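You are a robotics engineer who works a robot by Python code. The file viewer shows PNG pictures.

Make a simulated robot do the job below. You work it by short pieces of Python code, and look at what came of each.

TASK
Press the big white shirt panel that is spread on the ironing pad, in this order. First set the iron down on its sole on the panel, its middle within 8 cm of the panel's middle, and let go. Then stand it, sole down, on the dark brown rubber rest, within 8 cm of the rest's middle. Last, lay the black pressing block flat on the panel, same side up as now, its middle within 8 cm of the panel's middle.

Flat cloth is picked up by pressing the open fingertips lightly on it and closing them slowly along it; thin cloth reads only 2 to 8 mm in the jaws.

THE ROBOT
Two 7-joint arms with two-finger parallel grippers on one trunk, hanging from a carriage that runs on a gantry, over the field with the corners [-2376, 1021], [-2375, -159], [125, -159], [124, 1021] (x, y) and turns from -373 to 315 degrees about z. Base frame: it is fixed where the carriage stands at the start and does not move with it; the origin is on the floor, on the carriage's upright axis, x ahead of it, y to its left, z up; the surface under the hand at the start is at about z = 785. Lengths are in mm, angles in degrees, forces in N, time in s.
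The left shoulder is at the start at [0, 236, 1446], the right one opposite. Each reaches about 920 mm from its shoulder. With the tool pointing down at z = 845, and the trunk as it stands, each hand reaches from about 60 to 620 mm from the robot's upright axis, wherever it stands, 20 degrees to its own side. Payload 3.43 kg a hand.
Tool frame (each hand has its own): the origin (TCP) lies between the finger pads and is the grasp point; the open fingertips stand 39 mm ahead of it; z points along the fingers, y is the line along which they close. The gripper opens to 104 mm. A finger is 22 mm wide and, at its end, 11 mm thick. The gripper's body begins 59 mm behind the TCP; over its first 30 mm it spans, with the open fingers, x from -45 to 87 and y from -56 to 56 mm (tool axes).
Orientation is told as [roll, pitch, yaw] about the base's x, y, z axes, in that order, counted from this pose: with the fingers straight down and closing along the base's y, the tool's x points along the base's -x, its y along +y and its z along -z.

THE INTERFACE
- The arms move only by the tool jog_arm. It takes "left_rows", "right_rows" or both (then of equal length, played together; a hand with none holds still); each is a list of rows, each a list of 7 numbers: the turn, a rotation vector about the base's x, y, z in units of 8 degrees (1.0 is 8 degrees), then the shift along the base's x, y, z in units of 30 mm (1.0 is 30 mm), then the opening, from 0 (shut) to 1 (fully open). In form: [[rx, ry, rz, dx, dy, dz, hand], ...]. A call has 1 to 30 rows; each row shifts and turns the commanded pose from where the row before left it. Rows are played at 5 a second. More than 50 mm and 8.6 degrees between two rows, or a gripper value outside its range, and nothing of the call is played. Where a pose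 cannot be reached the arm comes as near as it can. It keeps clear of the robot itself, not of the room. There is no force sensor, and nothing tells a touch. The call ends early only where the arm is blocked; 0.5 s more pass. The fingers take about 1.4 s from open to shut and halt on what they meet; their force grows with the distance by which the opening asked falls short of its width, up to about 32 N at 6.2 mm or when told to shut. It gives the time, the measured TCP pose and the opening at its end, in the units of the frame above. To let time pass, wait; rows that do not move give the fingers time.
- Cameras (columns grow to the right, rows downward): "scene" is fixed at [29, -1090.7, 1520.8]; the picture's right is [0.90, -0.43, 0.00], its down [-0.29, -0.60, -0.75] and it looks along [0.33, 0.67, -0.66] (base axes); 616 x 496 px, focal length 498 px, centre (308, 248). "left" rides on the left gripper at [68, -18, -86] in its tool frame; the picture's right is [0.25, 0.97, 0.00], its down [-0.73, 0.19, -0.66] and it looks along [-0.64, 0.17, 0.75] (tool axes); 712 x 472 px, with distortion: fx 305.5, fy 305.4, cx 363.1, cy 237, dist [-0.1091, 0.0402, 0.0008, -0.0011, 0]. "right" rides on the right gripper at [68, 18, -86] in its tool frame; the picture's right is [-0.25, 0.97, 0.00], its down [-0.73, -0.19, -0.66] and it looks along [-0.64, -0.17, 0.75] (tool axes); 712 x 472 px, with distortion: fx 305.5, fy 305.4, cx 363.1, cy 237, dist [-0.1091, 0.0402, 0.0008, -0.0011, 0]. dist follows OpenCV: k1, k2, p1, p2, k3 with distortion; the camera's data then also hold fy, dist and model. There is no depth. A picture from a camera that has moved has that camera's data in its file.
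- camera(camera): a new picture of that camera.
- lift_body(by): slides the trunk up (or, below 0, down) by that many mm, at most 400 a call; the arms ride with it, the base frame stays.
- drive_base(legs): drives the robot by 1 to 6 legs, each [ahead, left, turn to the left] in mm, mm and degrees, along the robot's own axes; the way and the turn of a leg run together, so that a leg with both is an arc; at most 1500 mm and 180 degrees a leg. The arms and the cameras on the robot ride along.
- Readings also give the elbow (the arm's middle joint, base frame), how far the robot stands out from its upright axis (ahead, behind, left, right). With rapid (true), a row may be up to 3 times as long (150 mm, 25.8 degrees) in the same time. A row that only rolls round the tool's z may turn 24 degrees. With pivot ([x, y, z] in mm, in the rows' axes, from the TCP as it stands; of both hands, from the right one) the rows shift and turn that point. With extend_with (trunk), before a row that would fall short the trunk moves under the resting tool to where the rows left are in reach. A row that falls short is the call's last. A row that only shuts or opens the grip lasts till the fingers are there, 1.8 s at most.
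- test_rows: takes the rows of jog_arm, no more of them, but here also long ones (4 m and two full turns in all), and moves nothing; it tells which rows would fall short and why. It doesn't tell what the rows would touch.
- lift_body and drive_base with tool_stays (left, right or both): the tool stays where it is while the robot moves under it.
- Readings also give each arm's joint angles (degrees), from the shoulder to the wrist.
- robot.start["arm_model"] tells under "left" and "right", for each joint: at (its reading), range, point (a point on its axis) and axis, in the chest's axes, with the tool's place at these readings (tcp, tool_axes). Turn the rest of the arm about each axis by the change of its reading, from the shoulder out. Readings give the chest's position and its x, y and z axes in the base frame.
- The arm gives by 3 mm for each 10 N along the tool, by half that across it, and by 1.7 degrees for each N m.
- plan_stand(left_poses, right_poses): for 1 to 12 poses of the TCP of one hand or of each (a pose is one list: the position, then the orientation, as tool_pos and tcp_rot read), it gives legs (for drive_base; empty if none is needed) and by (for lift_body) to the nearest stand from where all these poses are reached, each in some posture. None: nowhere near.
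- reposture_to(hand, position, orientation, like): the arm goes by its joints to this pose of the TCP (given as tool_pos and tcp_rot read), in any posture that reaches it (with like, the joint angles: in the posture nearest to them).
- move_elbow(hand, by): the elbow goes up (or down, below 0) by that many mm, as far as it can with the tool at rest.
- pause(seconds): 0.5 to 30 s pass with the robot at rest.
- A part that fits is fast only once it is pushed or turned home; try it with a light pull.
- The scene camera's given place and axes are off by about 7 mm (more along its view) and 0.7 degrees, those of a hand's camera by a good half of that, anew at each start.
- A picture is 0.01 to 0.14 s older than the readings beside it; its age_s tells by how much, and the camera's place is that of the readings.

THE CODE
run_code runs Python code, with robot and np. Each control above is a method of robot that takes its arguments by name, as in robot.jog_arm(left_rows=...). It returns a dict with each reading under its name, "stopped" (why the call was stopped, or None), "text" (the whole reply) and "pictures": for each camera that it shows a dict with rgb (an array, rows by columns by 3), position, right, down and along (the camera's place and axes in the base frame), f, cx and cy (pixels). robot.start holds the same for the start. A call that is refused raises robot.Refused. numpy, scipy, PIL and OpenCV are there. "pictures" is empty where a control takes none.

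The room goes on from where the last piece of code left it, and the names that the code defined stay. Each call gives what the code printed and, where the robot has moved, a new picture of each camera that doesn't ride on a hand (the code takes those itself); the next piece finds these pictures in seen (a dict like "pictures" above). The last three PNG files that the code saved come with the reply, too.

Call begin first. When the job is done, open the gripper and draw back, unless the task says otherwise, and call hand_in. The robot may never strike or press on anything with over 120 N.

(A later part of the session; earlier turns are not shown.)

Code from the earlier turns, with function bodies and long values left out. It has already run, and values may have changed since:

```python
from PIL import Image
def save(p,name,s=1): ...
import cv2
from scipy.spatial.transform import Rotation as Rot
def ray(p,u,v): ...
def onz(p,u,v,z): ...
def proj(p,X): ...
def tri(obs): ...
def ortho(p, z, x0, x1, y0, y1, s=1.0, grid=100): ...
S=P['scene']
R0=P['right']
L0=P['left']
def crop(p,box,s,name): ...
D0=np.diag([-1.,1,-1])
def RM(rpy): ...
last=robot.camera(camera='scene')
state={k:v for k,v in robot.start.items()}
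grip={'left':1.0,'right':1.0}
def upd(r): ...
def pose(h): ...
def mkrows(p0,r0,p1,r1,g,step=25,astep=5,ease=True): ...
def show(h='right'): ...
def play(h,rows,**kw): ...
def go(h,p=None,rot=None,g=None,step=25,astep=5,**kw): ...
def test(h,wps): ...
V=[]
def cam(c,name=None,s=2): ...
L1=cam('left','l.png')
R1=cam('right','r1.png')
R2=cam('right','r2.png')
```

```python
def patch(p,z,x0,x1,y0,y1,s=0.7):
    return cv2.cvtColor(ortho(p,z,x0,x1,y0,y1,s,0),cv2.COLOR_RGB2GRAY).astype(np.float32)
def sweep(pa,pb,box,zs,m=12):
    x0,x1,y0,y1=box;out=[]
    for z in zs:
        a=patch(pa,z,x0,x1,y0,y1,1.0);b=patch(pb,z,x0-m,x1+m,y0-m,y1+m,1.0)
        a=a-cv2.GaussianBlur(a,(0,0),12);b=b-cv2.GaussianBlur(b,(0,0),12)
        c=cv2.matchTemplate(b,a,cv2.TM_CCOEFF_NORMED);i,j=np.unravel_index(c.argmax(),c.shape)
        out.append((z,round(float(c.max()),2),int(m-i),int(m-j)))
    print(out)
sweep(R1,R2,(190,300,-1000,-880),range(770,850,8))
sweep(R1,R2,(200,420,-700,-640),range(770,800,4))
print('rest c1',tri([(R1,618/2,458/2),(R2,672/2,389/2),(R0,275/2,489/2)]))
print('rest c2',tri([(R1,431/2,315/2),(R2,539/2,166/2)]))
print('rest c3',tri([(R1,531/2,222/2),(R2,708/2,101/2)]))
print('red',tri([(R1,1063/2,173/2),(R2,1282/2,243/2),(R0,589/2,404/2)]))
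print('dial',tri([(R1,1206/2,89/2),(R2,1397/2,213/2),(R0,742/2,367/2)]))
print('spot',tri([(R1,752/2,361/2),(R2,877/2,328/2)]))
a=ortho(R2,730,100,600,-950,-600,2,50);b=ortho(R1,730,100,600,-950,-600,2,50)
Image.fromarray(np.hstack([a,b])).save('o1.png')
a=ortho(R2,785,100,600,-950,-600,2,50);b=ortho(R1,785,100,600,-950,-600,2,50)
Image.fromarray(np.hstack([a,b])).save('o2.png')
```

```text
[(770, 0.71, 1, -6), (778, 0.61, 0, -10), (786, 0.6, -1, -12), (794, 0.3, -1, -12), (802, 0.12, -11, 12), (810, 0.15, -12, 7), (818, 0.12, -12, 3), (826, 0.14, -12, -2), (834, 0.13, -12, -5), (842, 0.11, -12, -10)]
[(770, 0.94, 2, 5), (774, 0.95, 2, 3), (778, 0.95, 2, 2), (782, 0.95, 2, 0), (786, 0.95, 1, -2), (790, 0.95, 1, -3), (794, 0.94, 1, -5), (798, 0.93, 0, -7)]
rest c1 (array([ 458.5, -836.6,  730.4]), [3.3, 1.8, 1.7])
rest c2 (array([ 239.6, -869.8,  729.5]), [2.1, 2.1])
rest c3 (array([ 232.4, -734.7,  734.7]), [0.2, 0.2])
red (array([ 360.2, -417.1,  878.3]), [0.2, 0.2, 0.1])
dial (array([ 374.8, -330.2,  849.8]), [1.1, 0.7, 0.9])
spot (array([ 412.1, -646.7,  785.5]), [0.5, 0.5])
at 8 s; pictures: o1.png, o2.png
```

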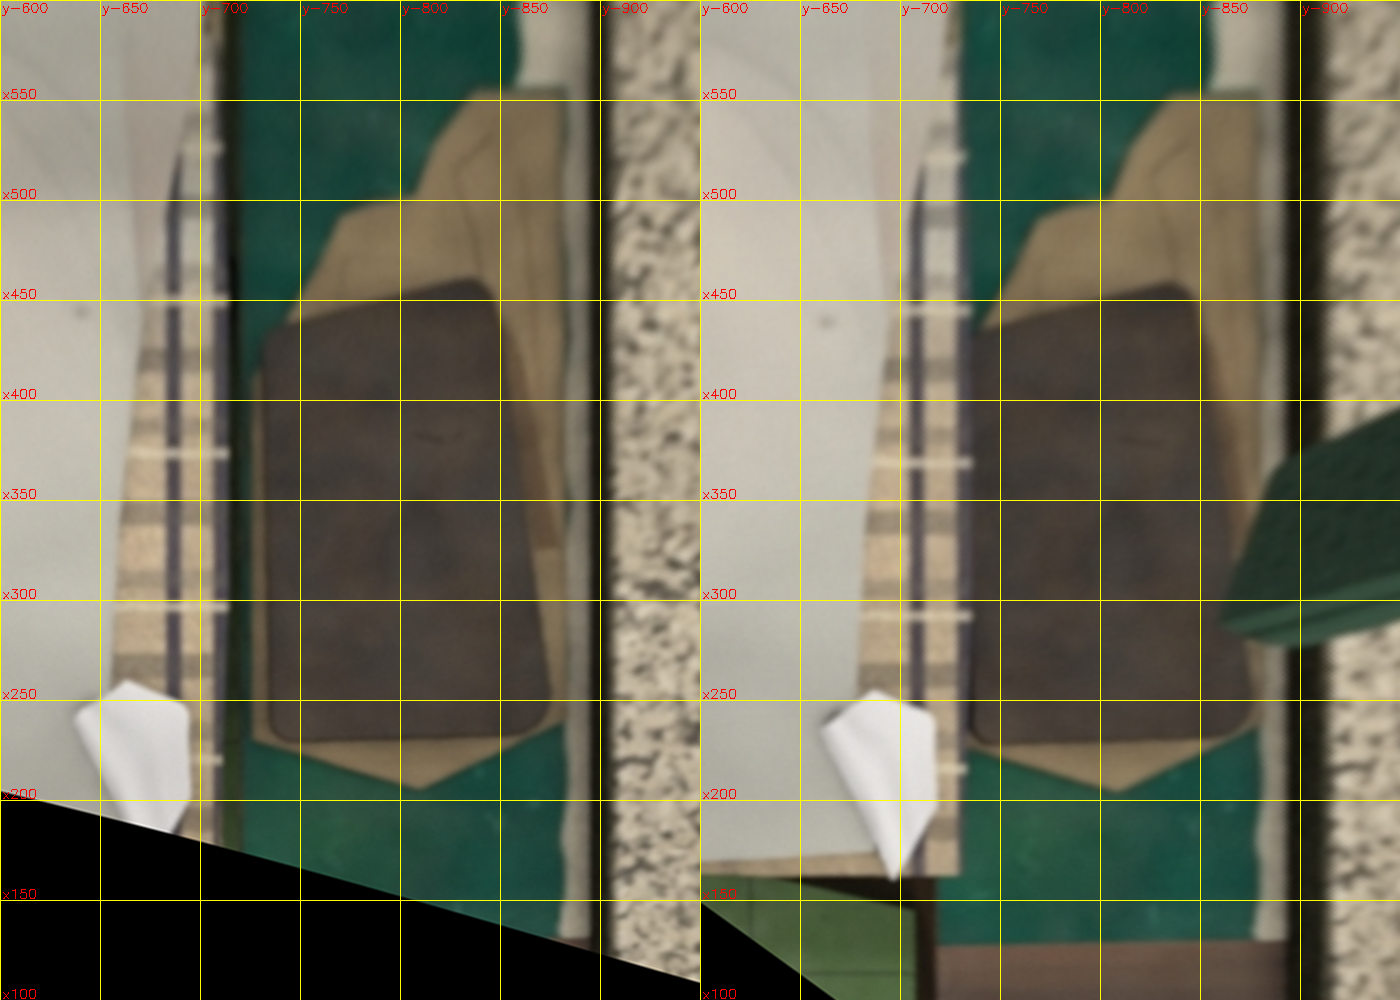

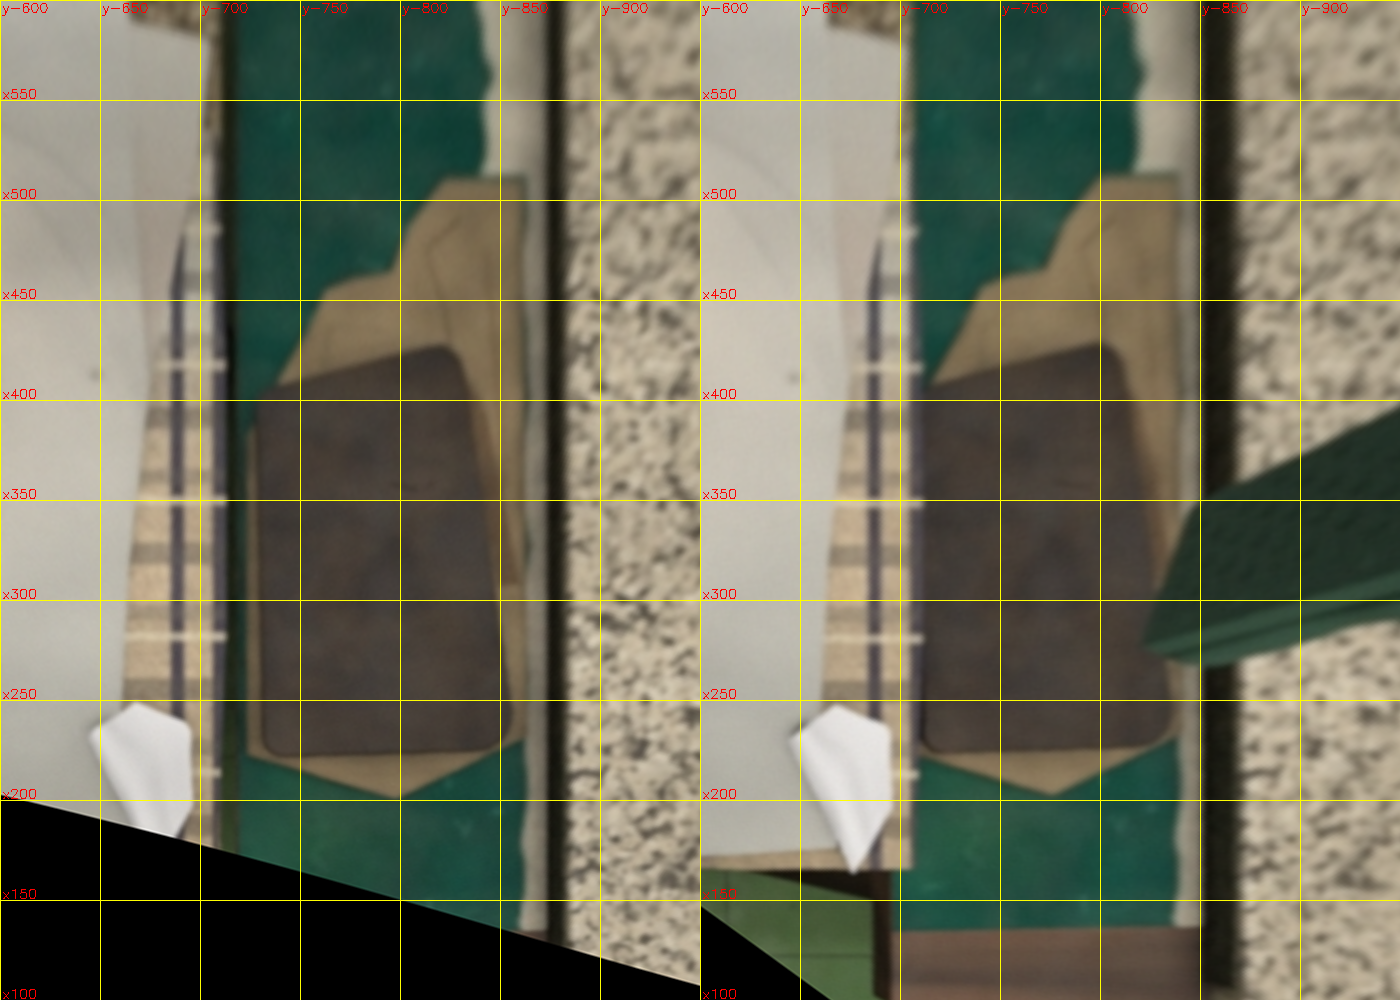

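```python
test('right',[([330,-620,1180],[0,-60,0])])
r=go('right',[330,-620,1180],[0,-60,0],step=35,astep=7)
R3=cam('right')
Image.fromarray(R3['rgb'][::-1,::-1]).resize((1424,944),Image.LANCZOS).save('r3.png')
```

```text
3 right hand would fall short: row 2, 3 (row 2: joint 5 at its end (1 is at the shoulder); short by 14.0 mm and 6.0 degrees; another posture of the arm reaches the last pose; with extend_with the robot looks for a place from which the rows are in reach)
right t 9.9 [287.8, -663.0, 1161.7] [-0.1, -34.4, 0.0] gap 103.8 J [68.7, 2.1, 27.6, 92.3, 164.0, 133.2, 76.0] elb [46.0, -348.0, 1171.0] stopped None
view 3 right [ 182.6 -644.1 1195.9]
at 10 s; pictures: scene, r3.png
```

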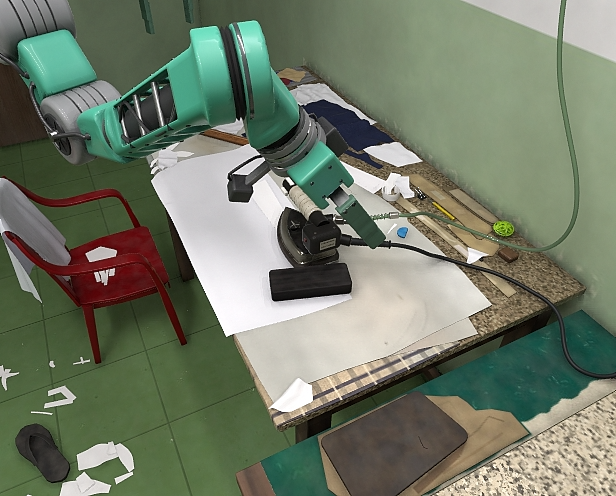

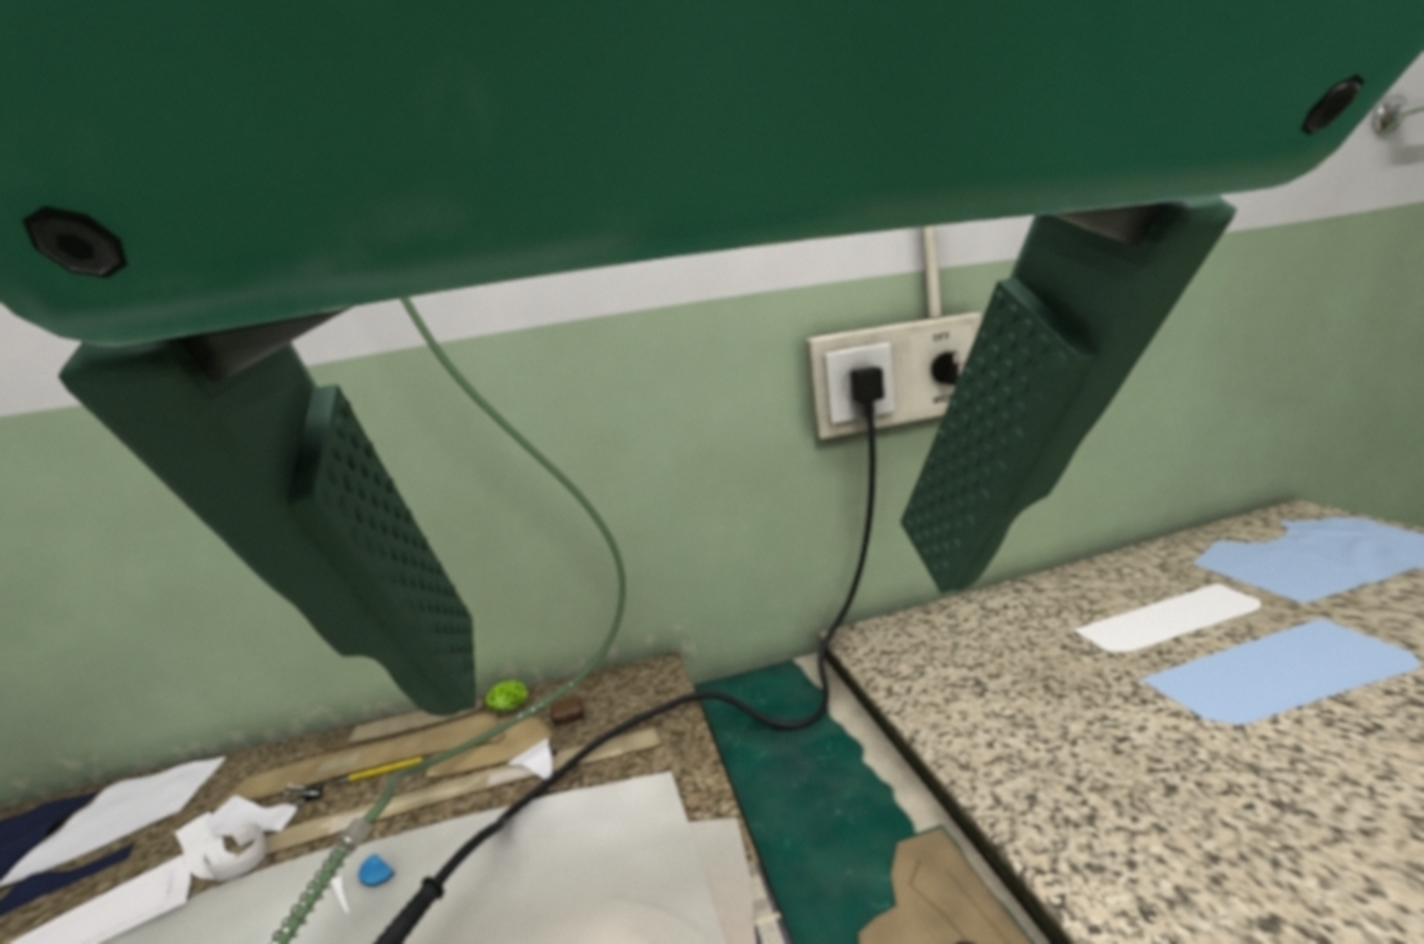

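```python
def go(h,p=None,rot=None,g=None,step=25,astep=5,check=True,**kw):
    p0,r0=pose(h)
    if g is not None: grip[h]=g
    rows=mkrows(p0,r0,p0 if p is None else p,r0 if rot is None else rot,grip[h],step,astep)
    if check:
        tr=rows if len(rows)<=30 else mkrows(p0,r0,p0 if p is None else p,r0 if rot is None else rot,grip[h],step*3,astep*3)
        t=robot.test_rows(**{h+'_rows':tr})['text']
        if 'every row is in reach' not in t: raise RuntimeError(t)
    r=play(h,rows,**kw);show(h);return r
o,d=ray(R3,711-868/2,471-385/2);print('plug',o+d*(830-o[0])/d[0])
go('right',[300,-560,1120],[0,0,20],step=35,astep=7)
go('right',[392,-400,1060],[0,0,90],step=35,astep=7)
R4=cam('right','r4.png')
go('right',[392,-330,1010],[0,0,90],step=25,astep=7)
R5=cam('right','r5.png')
```

```text
plug [ 830.  -973.9 1075.5]
right t 12.2 [299.4, -559.6, 1115.6] [0.3, 0.1, 20.3] gap 103.8 J [47.3, -13.6, 49.9, 79.6, 112.0, 157.2, 44.5] elb [59.4, -296.8, 1197.7] stopped None
right t 15.3 [394.7, -398.9, 1060.7] [-0.1, 0.1, 89.9] gap 103.8 J [22.5, -19.4, 48.1, 80.2, 126.3, 139.5, 14.0] elb [52.3, -258.6, 1189.4] stopped None
view 4 right [ 375.6 -467.3 1149.1]
right t 17.0 [388.8, -328.5, 1010.8] [-0.1, 0.0, 89.7] gap 103.8 J [13.4, -21.7, 39.1, 86.9, 132.1, 131.2, 29.0] elb [24.4, -240.9, 1169.5] stopped None
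view 5 right [ 370.  -396.2 1097.6]
at 17 s; pictures: scene, r4.png, r5.png
```

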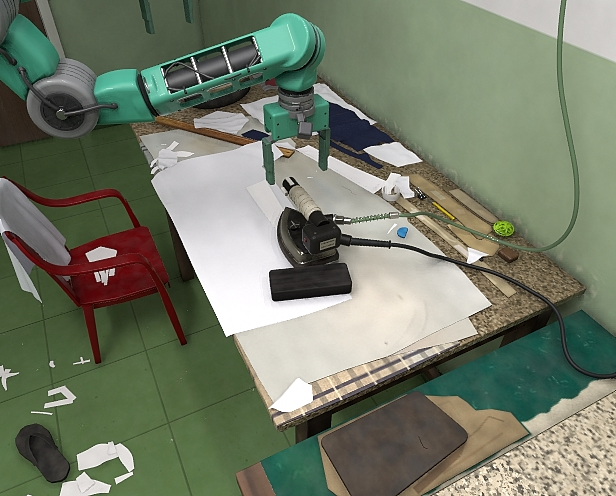

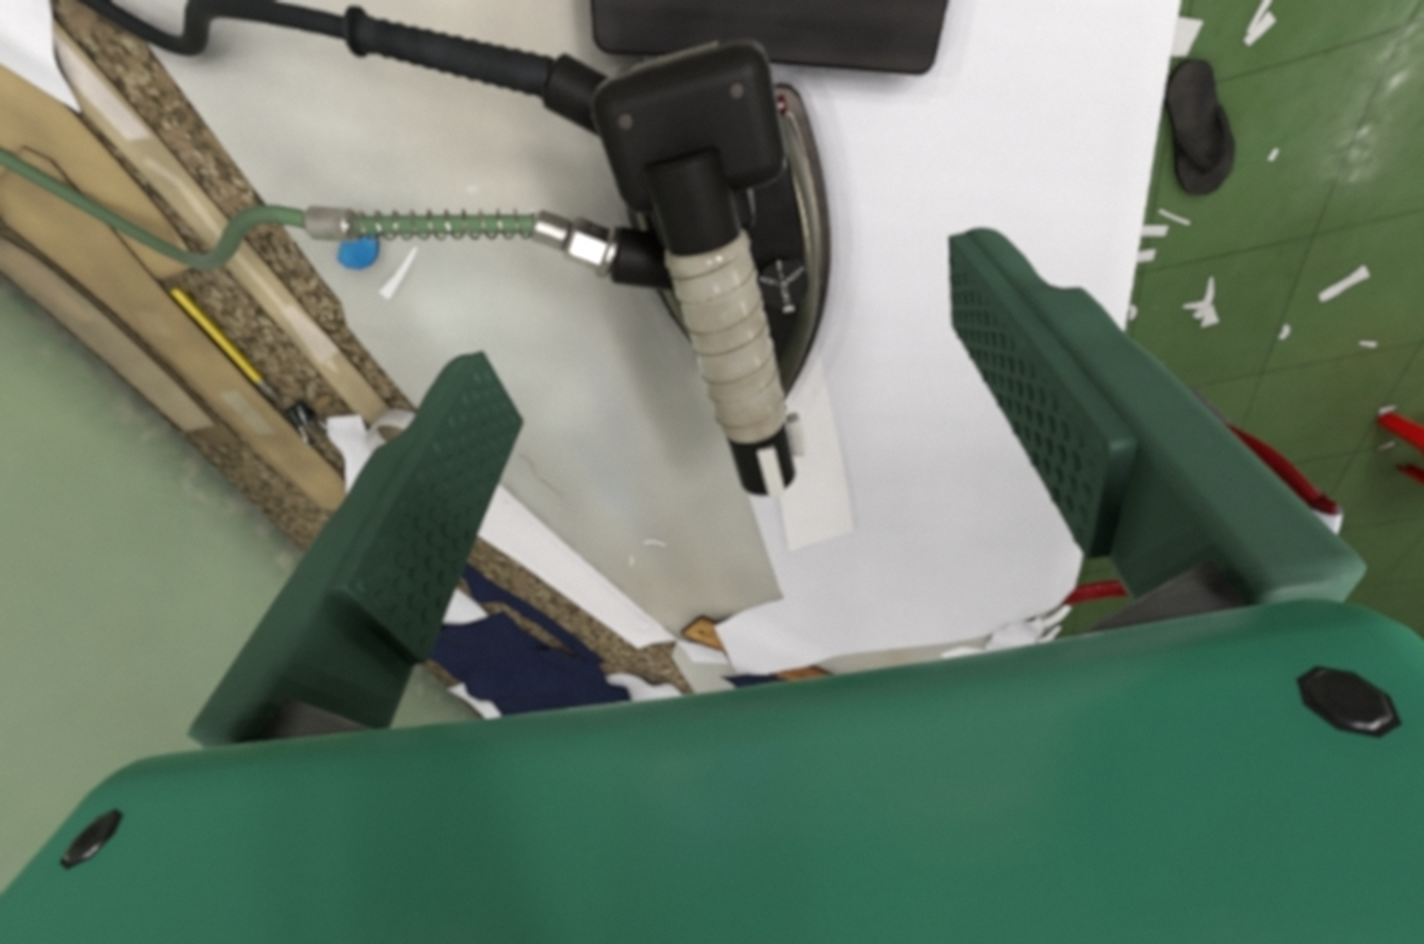

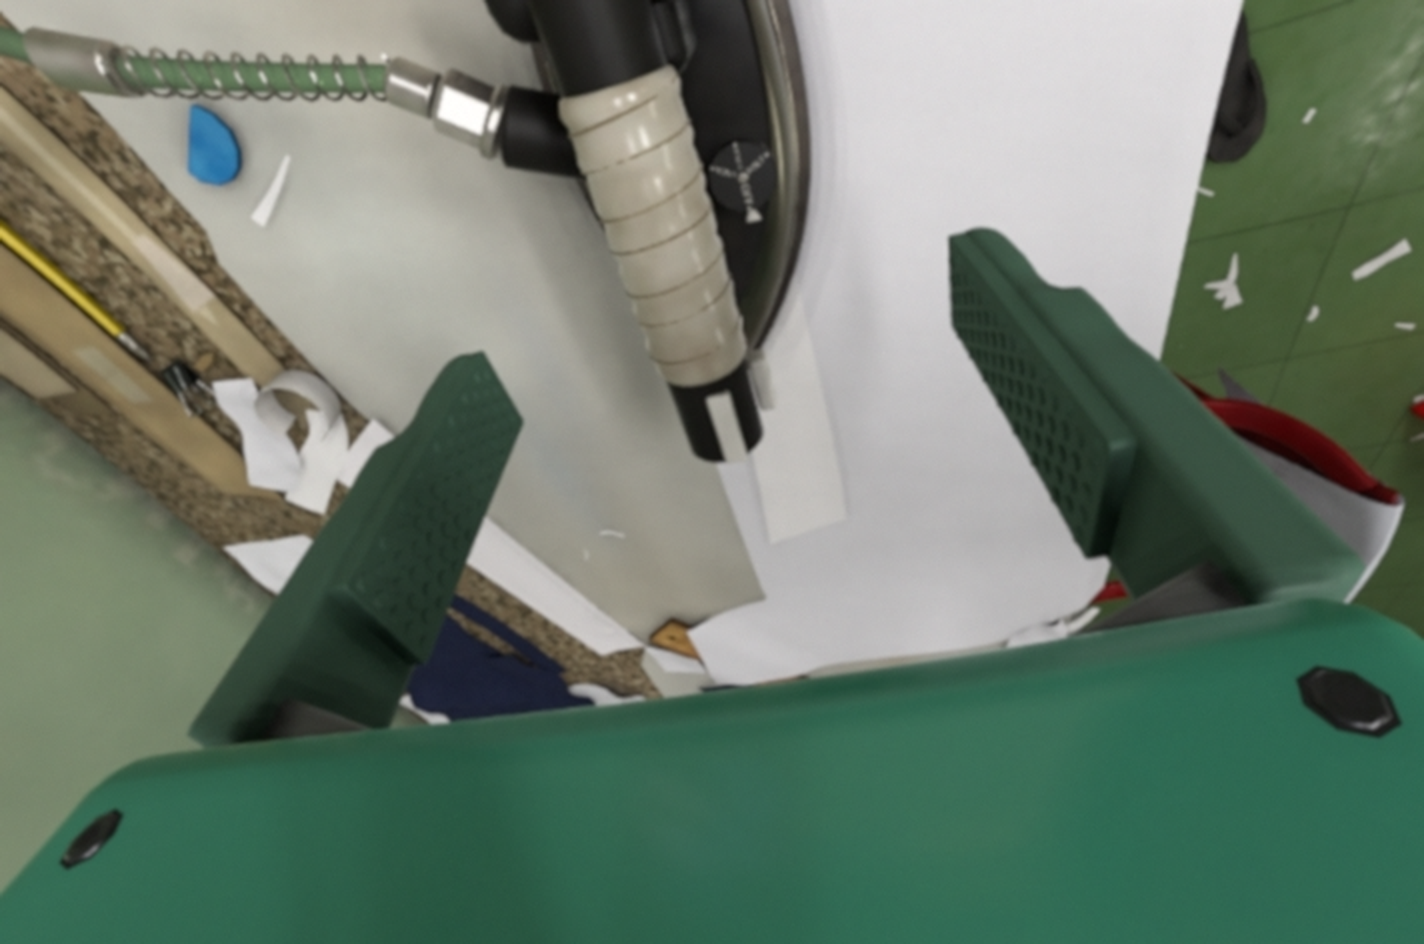

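```python
h=lambda p,u,v:(p,u/2,v/2)
print('dial',tri([h(R4,783,279),h(R5,743,176),h(R1,1206,89),h(R2,1397,213),h(R0,742,367)]))
print('red',tri([h(R4,781,103),h(R1,1063,173),h(R2,1282,243),h(R0,589,404)]))
print('nut',tri([h(R4,590,249),h(R5,465,110),h(R1,1159,275)]))
print('nut2',tri([h(R4,590,249),h(R5,465,110)]))
print('sleeve end',tri([h(R4,328,223),h(R5,70,62)]))
print('white top strip start',tri([h(R4,767,450),h(R5,718,396),h(R0,858,442)]))
print('white top strip end',tri([h(R4,776,494),h(R5,736,459),h(R0,918,433)]))
print('screw',tri([h(R4,737,91),h(R1,1066,221),h(R0,573,453)]))
print('blue',tri([h(R4,358,251),h(R5,214,146),h(R0,732,566)]))
print('armhole',tri([h(R4,781,598),h(R5,765,598),h(R0,1237,296)]))
# handle silhouette planes
def plane(p,a,b):
    o,d1=ray(p,a[0]/2,a[1]/2);o,d2=ray(p,b[0]/2,b[1]/2);n=np.cross(d1,d2);return o,n/np.linalg.norm(n)
pls=[plane(R5,(560,104),(650,360)),plane(R5,(680,80),(746,345)),plane(R4,(666,262),(718,425)),plane(R4,(749,240),(785,415)),plane(R0,(672,438),(838,405)),plane(R0,(686,493),(848,460)),plane(R1,(1168,175),(1400,58)),plane(R1,(1196,236),(1420,118))]
from scipy.optimize import least_squares
def f(q):
    r=[]
    for o,n in pls:
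        for X in ([q[0],-370,q[1]],[q[2],-280,q[3]]):
            r.append(abs(n@(np.array(X)-o))-q[4])
    return r
s=least_squares(f,[395,905,395,905,18]);print(s.x,s.fun)
ims=[ortho(p,z,300,520,-480,-190,3,20) for p,z in [(R4,905),(R5,905)]]
Image.fromarray(np.hstack(ims)).save('o1.png')
```

```text
dial (array([ 378.6, -330.6,  845.1]), [4.7, 3.1, 4.2, 3.7, 0.5])
red (array([ 362.5, -418. ,  875.9]), [4.9, 2.2, 2.6, 0.8])
nut (array([ 464.4, -381.4,  865.4]), [1.4, 3.9, 5.3])
nut2 (array([ 462.7, -385. ,  874.8]), [0.3, 0.3])
sleeve end (array([ 573. , -430.4,  878. ]), [1.4, 1.4])
white top strip start (array([ 406.2, -273.2,  904.3]), [0.3, 0.7, 0.9])
white top strip end (array([ 407.9, -240.8,  903.7]), [0.2, 0.2, 0.2])
screw (array([ 379.1, -430.8,  895.2]), [3.0, 3.7, 1.1])
blue (array([ 631.5, -400.2,  780.9]), [3.3, 1.8, 2.1])
armhole (array([448.6,  21. , 772.4]), [1.1, 1.2, 0.4])
[409.2 887.8 412.5 884.7  17.6] [ 1.1  1.6  0.6  1.2  1.1 -0.   0.8  0.7 -1.2 -1.2 -0.4 -1.6  1.5 -2.3
 -0.1 -1.8]
at 17 s; pictures: o1.png
```

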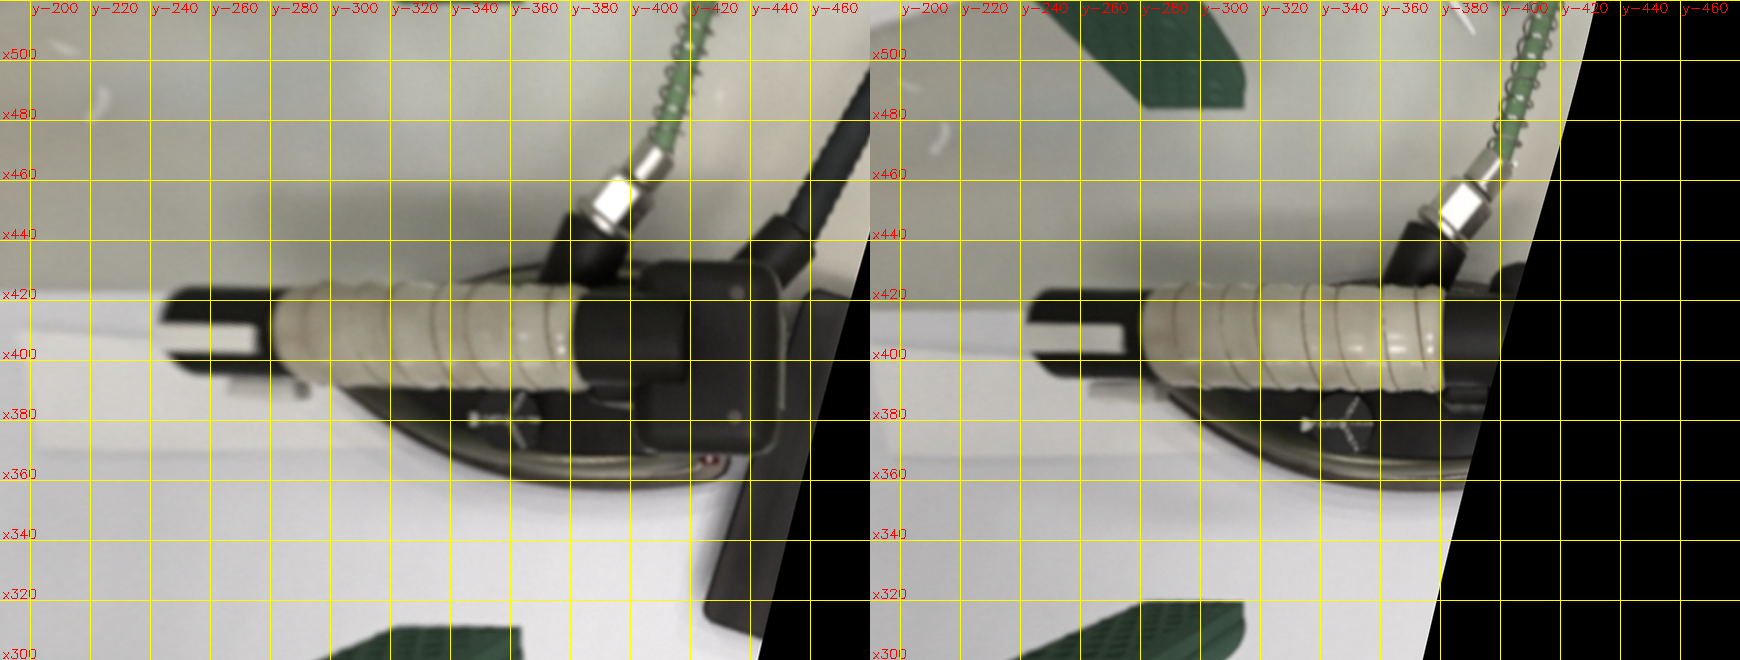

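```python
views={'S':S,'R0':R0,'R1':R1,'R2':R2,'R4':R4,'R5':R5,'L0':L0,'L1':L1}
S['cam']='scene';L0['cam']='left'
pts={
'dial':dict(R4=(783,279),R5=(743,176),R1=(1206,89),R2=(1397,213),R0=(742,367),S=(589,448)),
'red':dict(R4=(781,103),R1=(1063,173),R2=(1282,243),R0=(589,404),S=(610,480)),
'screw':dict(R4=(737,91),R1=(1066,221),R0=(573,453),S=(630,466)),
'screw2':dict(R4=(625,121),R0=(601,504),S=(669,455)),
'blue':dict(R4=(358,251),R5=(214,146),R0=(732,566),L0=(183,228),L1=(671,664),S=(805,464)),
'armhole':dict(R4=(781,598),R5=(765,598),R0=(1237,296),L0=(821,91),L1=(733,400),S=(524,332)),
'stripA':dict(R4=(854,530),R5=(847,517),R0=(1142,211),L1=(618,421),S=(493,374)),
'stripB':dict(R4=(790,550),R5=(771,543),R0=(1146,294),L1=(675,440),L0=(724,25),S=(531,359)),
'pc':dict(S=(453,671),R0=(327,32)),
'pc2':dict(S=(704,598),R1=(893,281)),
'spot':dict(R1=(752,361),R2=(877,328),S=(772,687)),
'ball':dict(R1=(1073,573),R2=(1037,614),S=(1006,457),L0=(143,437)),
'padc':dict(R1=(870,535),R2=(888,535),S=(984,610),R0=(507,623)),
'hole':dict(R4=(702,632),R5=(673,638),L0=(814,242),L1=(826,431),R0=(1244,398)),
'ws':dict(R4=(767,450),R5=(718,396),R0=(858,442)),
'pencil':dict(R4=(175,291),R0=(757,645),L0=(228,389),S=(908,438)),
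'scrap':dict(R1=(499,108),R0=(84,148),S=(541,817)),
'bench':dict(R1=(447,91),R0=(50,82),S=(520,923)),
'card':dict(R1=(446,245),R2=(598,91),R0=(63,241)),
'nut':dict(R4=(590,249),R5=(465,110)),
}
def adj(p,q,e=None):
    M=np.stack([p['right'],p['down'],p['along']],1)
    M2=M@Rot.from_rotvec(q[3:6],degrees=True).as_matrix();pos=p['position']+M@q[:3]
    if e is not None:
        M2=Rot.from_rotvec(e[3:6],degrees=True).as_matrix()@M2;pos=pos+e[:3]
    o=dict(p);o.update(position=pos,right=M2[:,0],down=M2[:,1],along=M2[:,2]);return o
names=list(pts);vn=list(views);cn=['scene','right','left']
X0=np.array([tri([(views[v],a/2,b/2) for v,(a,b) in pts[n].items()])[0] for n in names])
flat=['armhole','stripA','stripB','pc','pc2','spot','padc']
def unpack(x):
    return {c:x[6*i:6*i+6] for i,c in enumerate(cn)},{v:x[18+6*i:24+6*i] for i,v in enumerate(vn)},x[18+6*len(vn):].reshape(-1,3)
def res(x):
    Q,E,X=unpack(x);A={v:adj(views[v],Q[views[v]['cam']],E[v]) for v in vn};r=[]
    for i,n in enumerate(names):
        for v,uv in pts[n].items(): r+=list((proj(A[v],X[i])[0]-(np.array(uv)/2-0.25))/0.7)
        if n in flat: r.append((X[i,2]-786)/2.5)
    r+=list(Q['scene']/np.array([7,7,10,.7,.7,.7]))
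    for c in cn[1:]: r+=list(Q[c]/np.array([3,3,4,.4,.4,.4]))
    for v in vn: r+=list(E[v]/np.array([1.2,1.2,1.2,.15,.15,.15]))
    return np.array(r)
s=least_squares(res,np.r_[np.zeros(18+6*len(vn)),X0.ravel()],loss='soft_l1')
Q,E,X=unpack(s.x)
np.set_printoptions(precision=2)
print(Q);print(E);print(np.sqrt(np.mean(s.fun**2)))
np.set_printoptions(precision=1)
for n,x in zip(names,X):print(n,x)
A={v:adj(views[v],Q[views[v]['cam']],E[v]) for v in vn}
pls=[plane(A['R5'],(560,104),(650,360)),plane(A['R5'],(680,80),(746,345)),plane(A['R4'],(666,262),(718,425)),plane(A['R4'],(749,240),(785,415)),plane(A['R0'],(672,438),(838,405)),plane(A['R0'],(686,493),(848,460)),plane(A['R1'],(1168,175),(1400,58)),plane(A['R1'],(1196,236),(1420,118))]
s2=least_squares(f,[395,905,395,905,18]);print(s2.x,s2.fun)
Rt=RM(R5['tcp'][1]).as_matrix()@D0
for p in (R5,adj(R5,Q['right'])):
    print(2*proj(p,R5['tcp'][0]+np.array([[sx*11,sy*52,39] for sy in(-1,1) for sx in (1,-1)])@Rt.T))
```

```text
{'scene': array([-0.67, -3.19,  0.36, -0.12,  0.86,  0.04]), 'right': array([ 3.2 ,  1.32,  2.45, -0.23, -0.12, -0.08]), 'left': array([ 1.88, -0.98, -6.02, -0.25,  0.19,  0.43])}
{'S': array([ 0.01,  0.06,  0.06, -0.01, -0.01, -0.02]), 'R0': array([-0.34, -0.61, -0.18, -0.1 , -0.01, -0.  ]), 'R1': array([ 0.85,  0.29, -0.27, -0.  , -0.02,  0.02]), 'R2': array([ 0.07, -0.08,  0.12,  0.03,  0.03, -0.02]), 'R4': array([-0.04,  0.57,  0.1 ,  0.04,  0.09, -0.01]), 'R5': array([-0.38, -0.5 ,  0.21, -0.01, -0.06,  0.01]), 'L0': array([-0.16, -0.03, -0.12,  0.  ,  0.01, -0.02]), 'L1': array([ 0.12,  0.27,  0.25, -0.01, -0.06,  0.  ])}
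0.6042026949713907
dial [ 379.4 -330.3  848.7]
red [ 363.9 -417.4  878.4]
screw [ 379.  -429.2  900. ]
screw2 [ 421.5 -430.   898.9]
blue [ 623.4 -398.   789.8]
armhole [443.2   8.5 785.7]
stripA [366.3 -69.4 786.8]
stripB [424.6 -57.7 787.2]
pc [ 159.9 -500.7  785.4]
pc2 [ 417.6 -522.5  785.2]
spot [ 416.3 -646.7  786. ]
ball [ 836.3 -494.   794.8]
padc [ 659.3 -658.7  785. ]
hole [531.3  33.3 793.3]
ws [ 403.6 -273.8  910.6]
pencil [ 766.3 -406.7  785.9]
scrap [ 169.9 -675.   788. ]
bench [ 133.8 -721.3  725.4]
card [ 210.1 -806.6  732.7]
nut [ 459.2 -381.9  879.1]
[405.6 898.5 409.  894.8  16.8] [ 0.5  1.   0.8  1.5  1.3  0.2  0.6  0.5 -0.1 -0.2 -1.  -2.2  0.4 -3.4
  0.9 -0.8]
[[501.4 357.5]
 [541.2 429.1]
 [949.5 250.8]
 [952.6 340.4]]
[[485.9 347.4]
 [527.4 420.6]
 [940.4 237.4]
 [944.5 329.9]]
at 17 s; pictures: none, as the robot has not moved
```

```python
def cam(c,name=None,s=2):
    p=robot.camera(camera=c)['pictures'][c]
    p['cam']=c
    if c!='scene': p['tcp']=pose(c)
    V.append(p)
    if name: save(p,name,s)
    return adj(p,Q[c])
ims=[ortho(A[p],z,320,500,-460,-190,3,20) for p,z in [('R4',897),('R5',897)]]
ims2=[ortho(A[p],z,320,500,-460,-190,3,20) for p,z in [('R0',788),('L1',788)]]
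Image.fromarray(np.vstack([np.hstack(ims),np.hstack(ims2)])).save('o1.png')
Sn=cam('scene')
Image.fromarray(ortho(Sn,786,100,650,-600,250,1.6,50)).save('o2.png')
Image.fromarray(ortho(A['L1'],786,100,650,-600,250,1.6,50)).save('o3.png')
```

```text
at 17 s; pictures: o1.png, o2.png, o3.png
```

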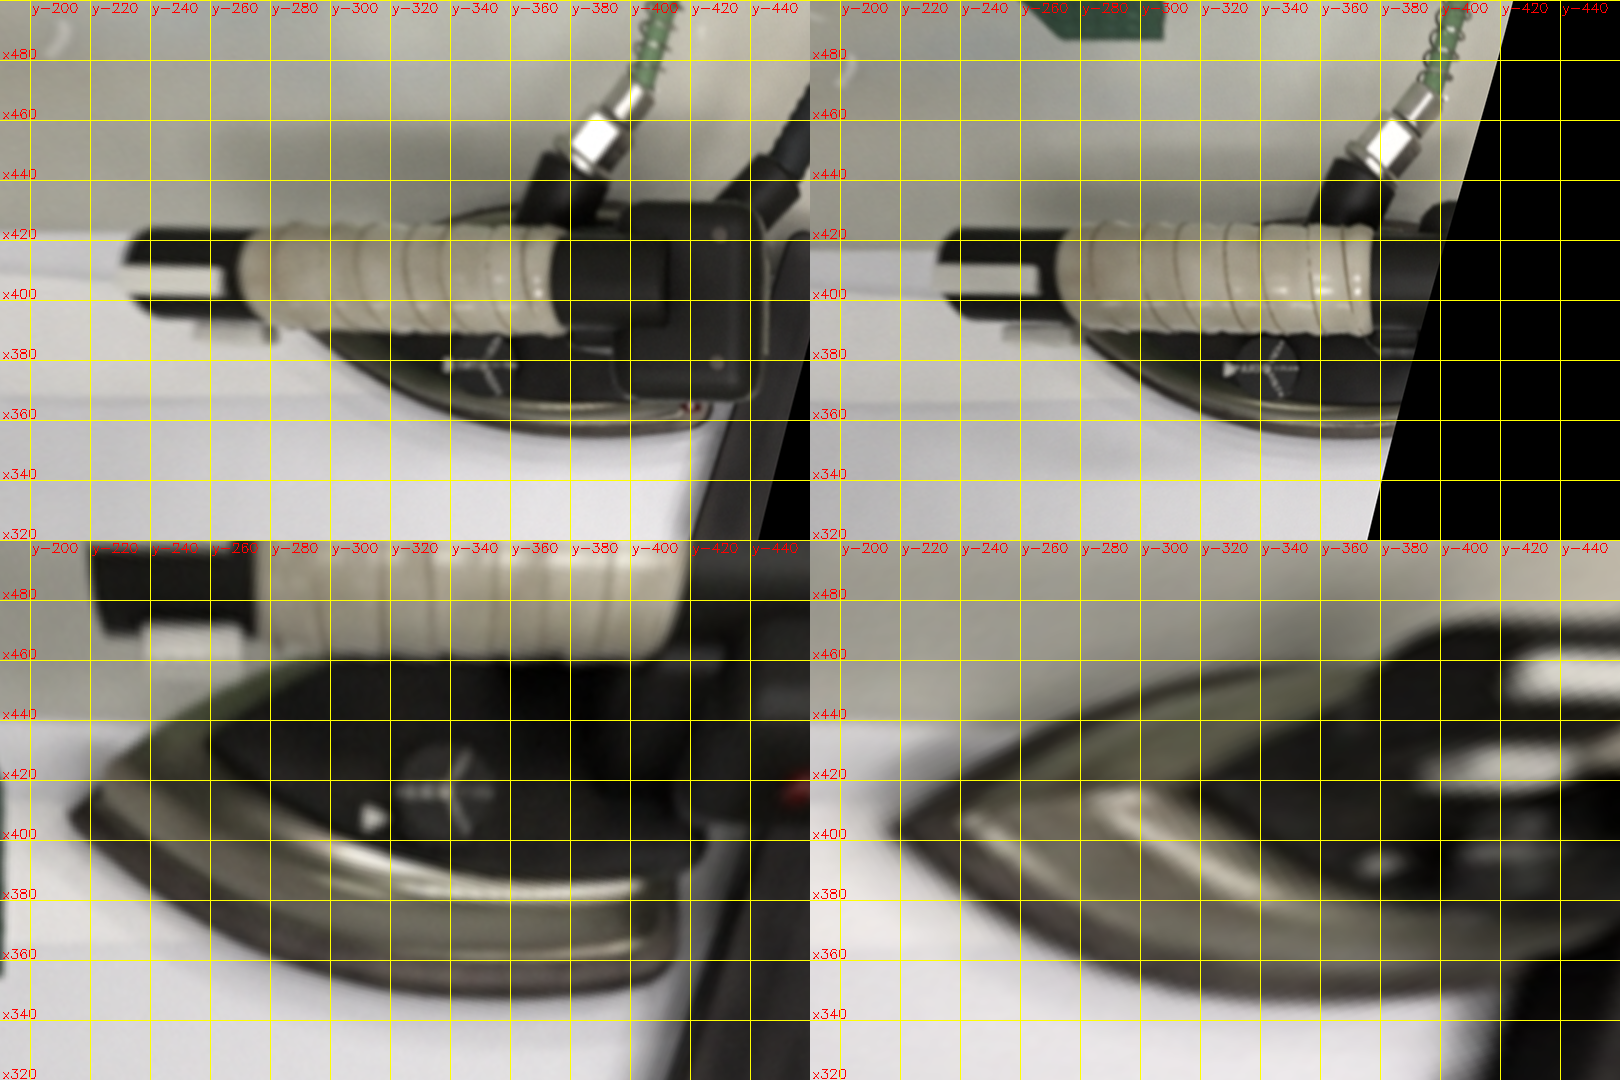

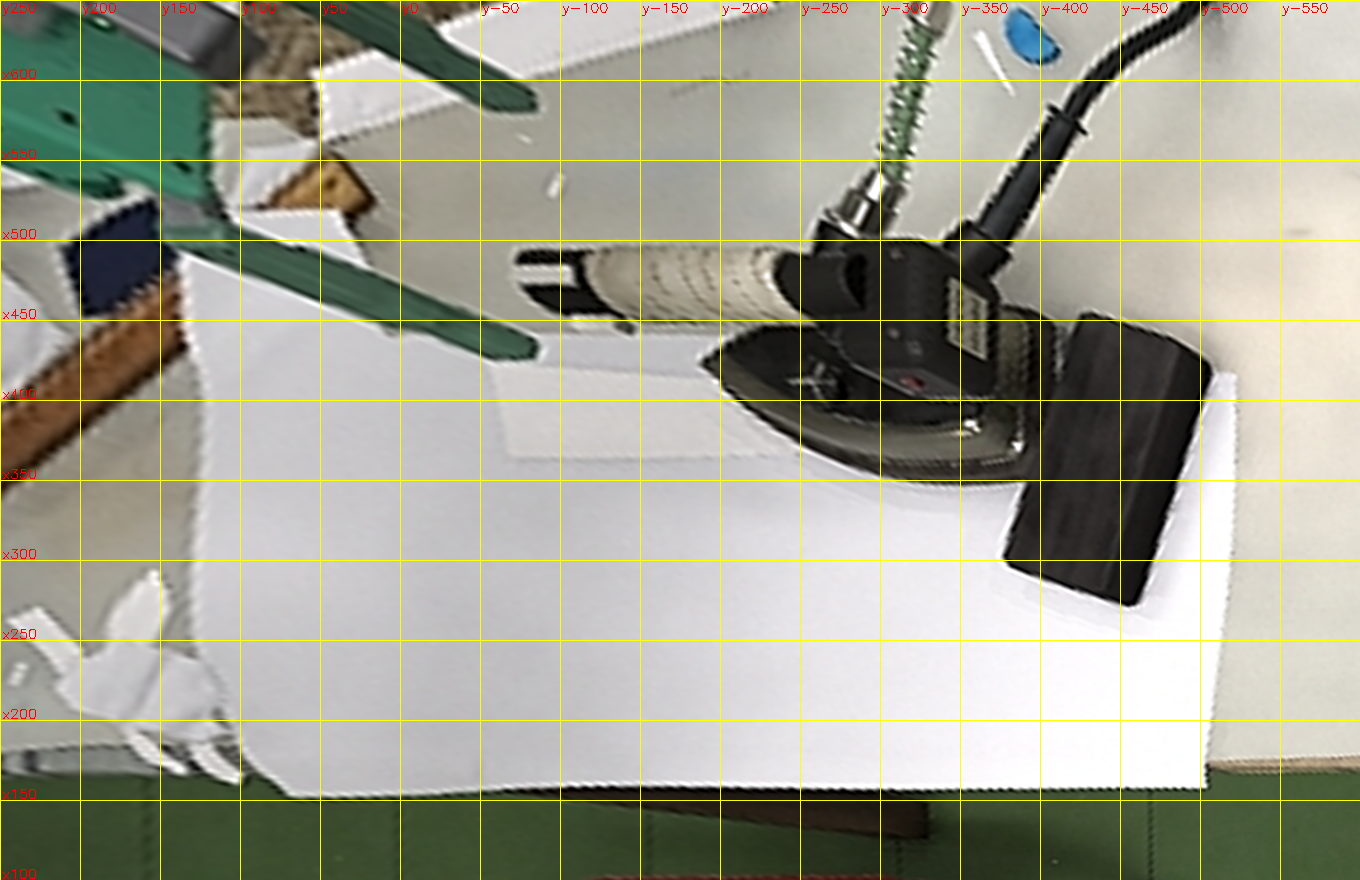

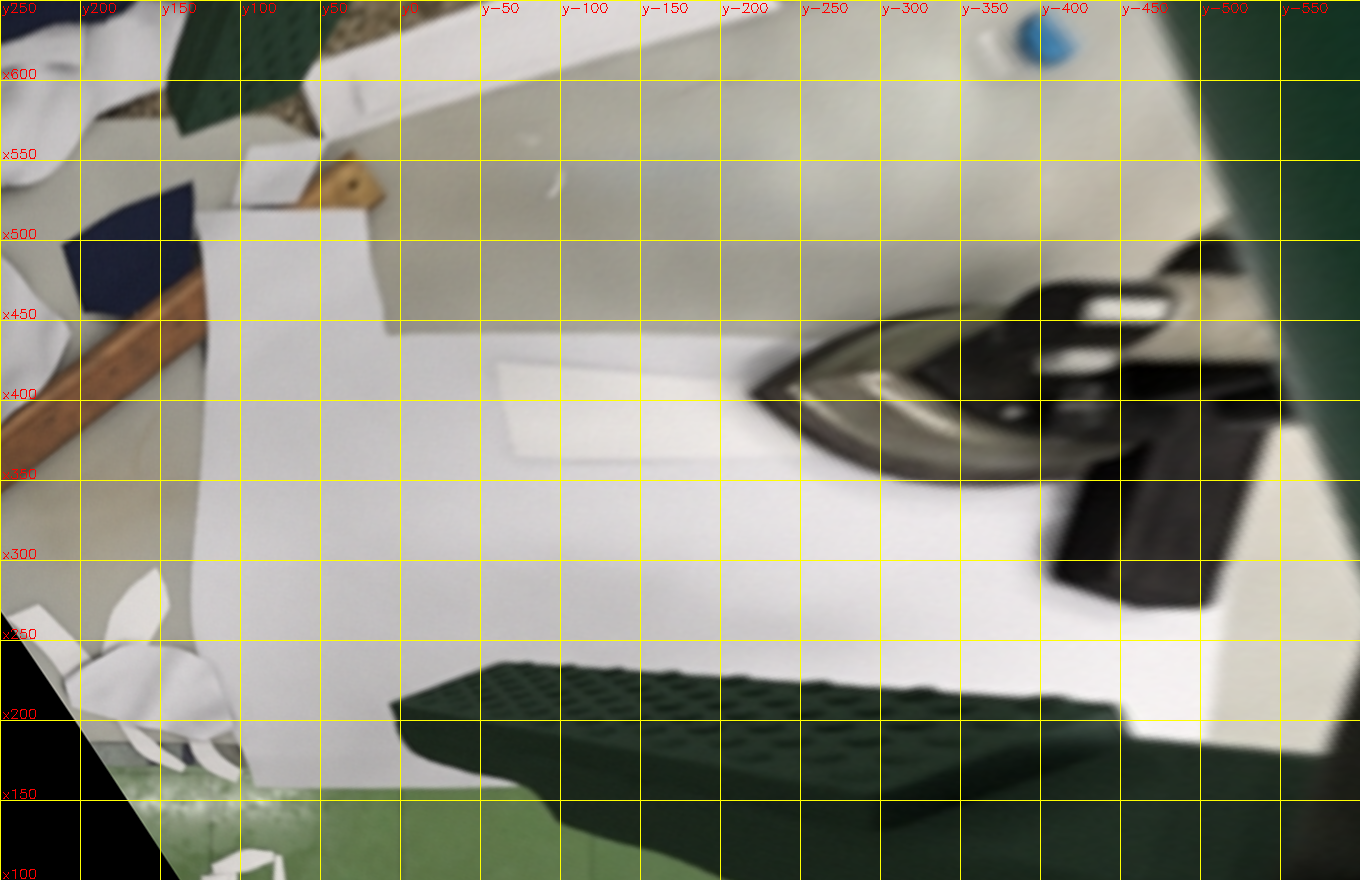

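```python
go('right',[406,-335,965],[0,0,90],g=0.8,step=15)
a=cam('right','r1.png')
go('right',[406,-335,925],[0,0,90],step=10)
b=cam('right','r2.png')
crop(cam('scene'),(230,120,420,320),5,'c1.png')
```

```text
right t 18.8 [405.7, -337.2, 965.3] [-0.1, 0.1, 90.2] gap 82.7 J [13.9, -15.7, 33.0, 81.0, 138.2, 121.5, 34.1] elb [36.9, -246.7, 1162.5] stopped None
right t 20.7 [405.7, -333.7, 925.9] [-0.1, 0.1, 90.3] gap 82.7 J [13.5, -13.8, 28.7, 78.2, 142.5, 113.7, 38.8] elb [36.5, -244.7, 1161.5] stopped None
at 21 s; pictures: scene, r1.png, r2.png, c1.png
```

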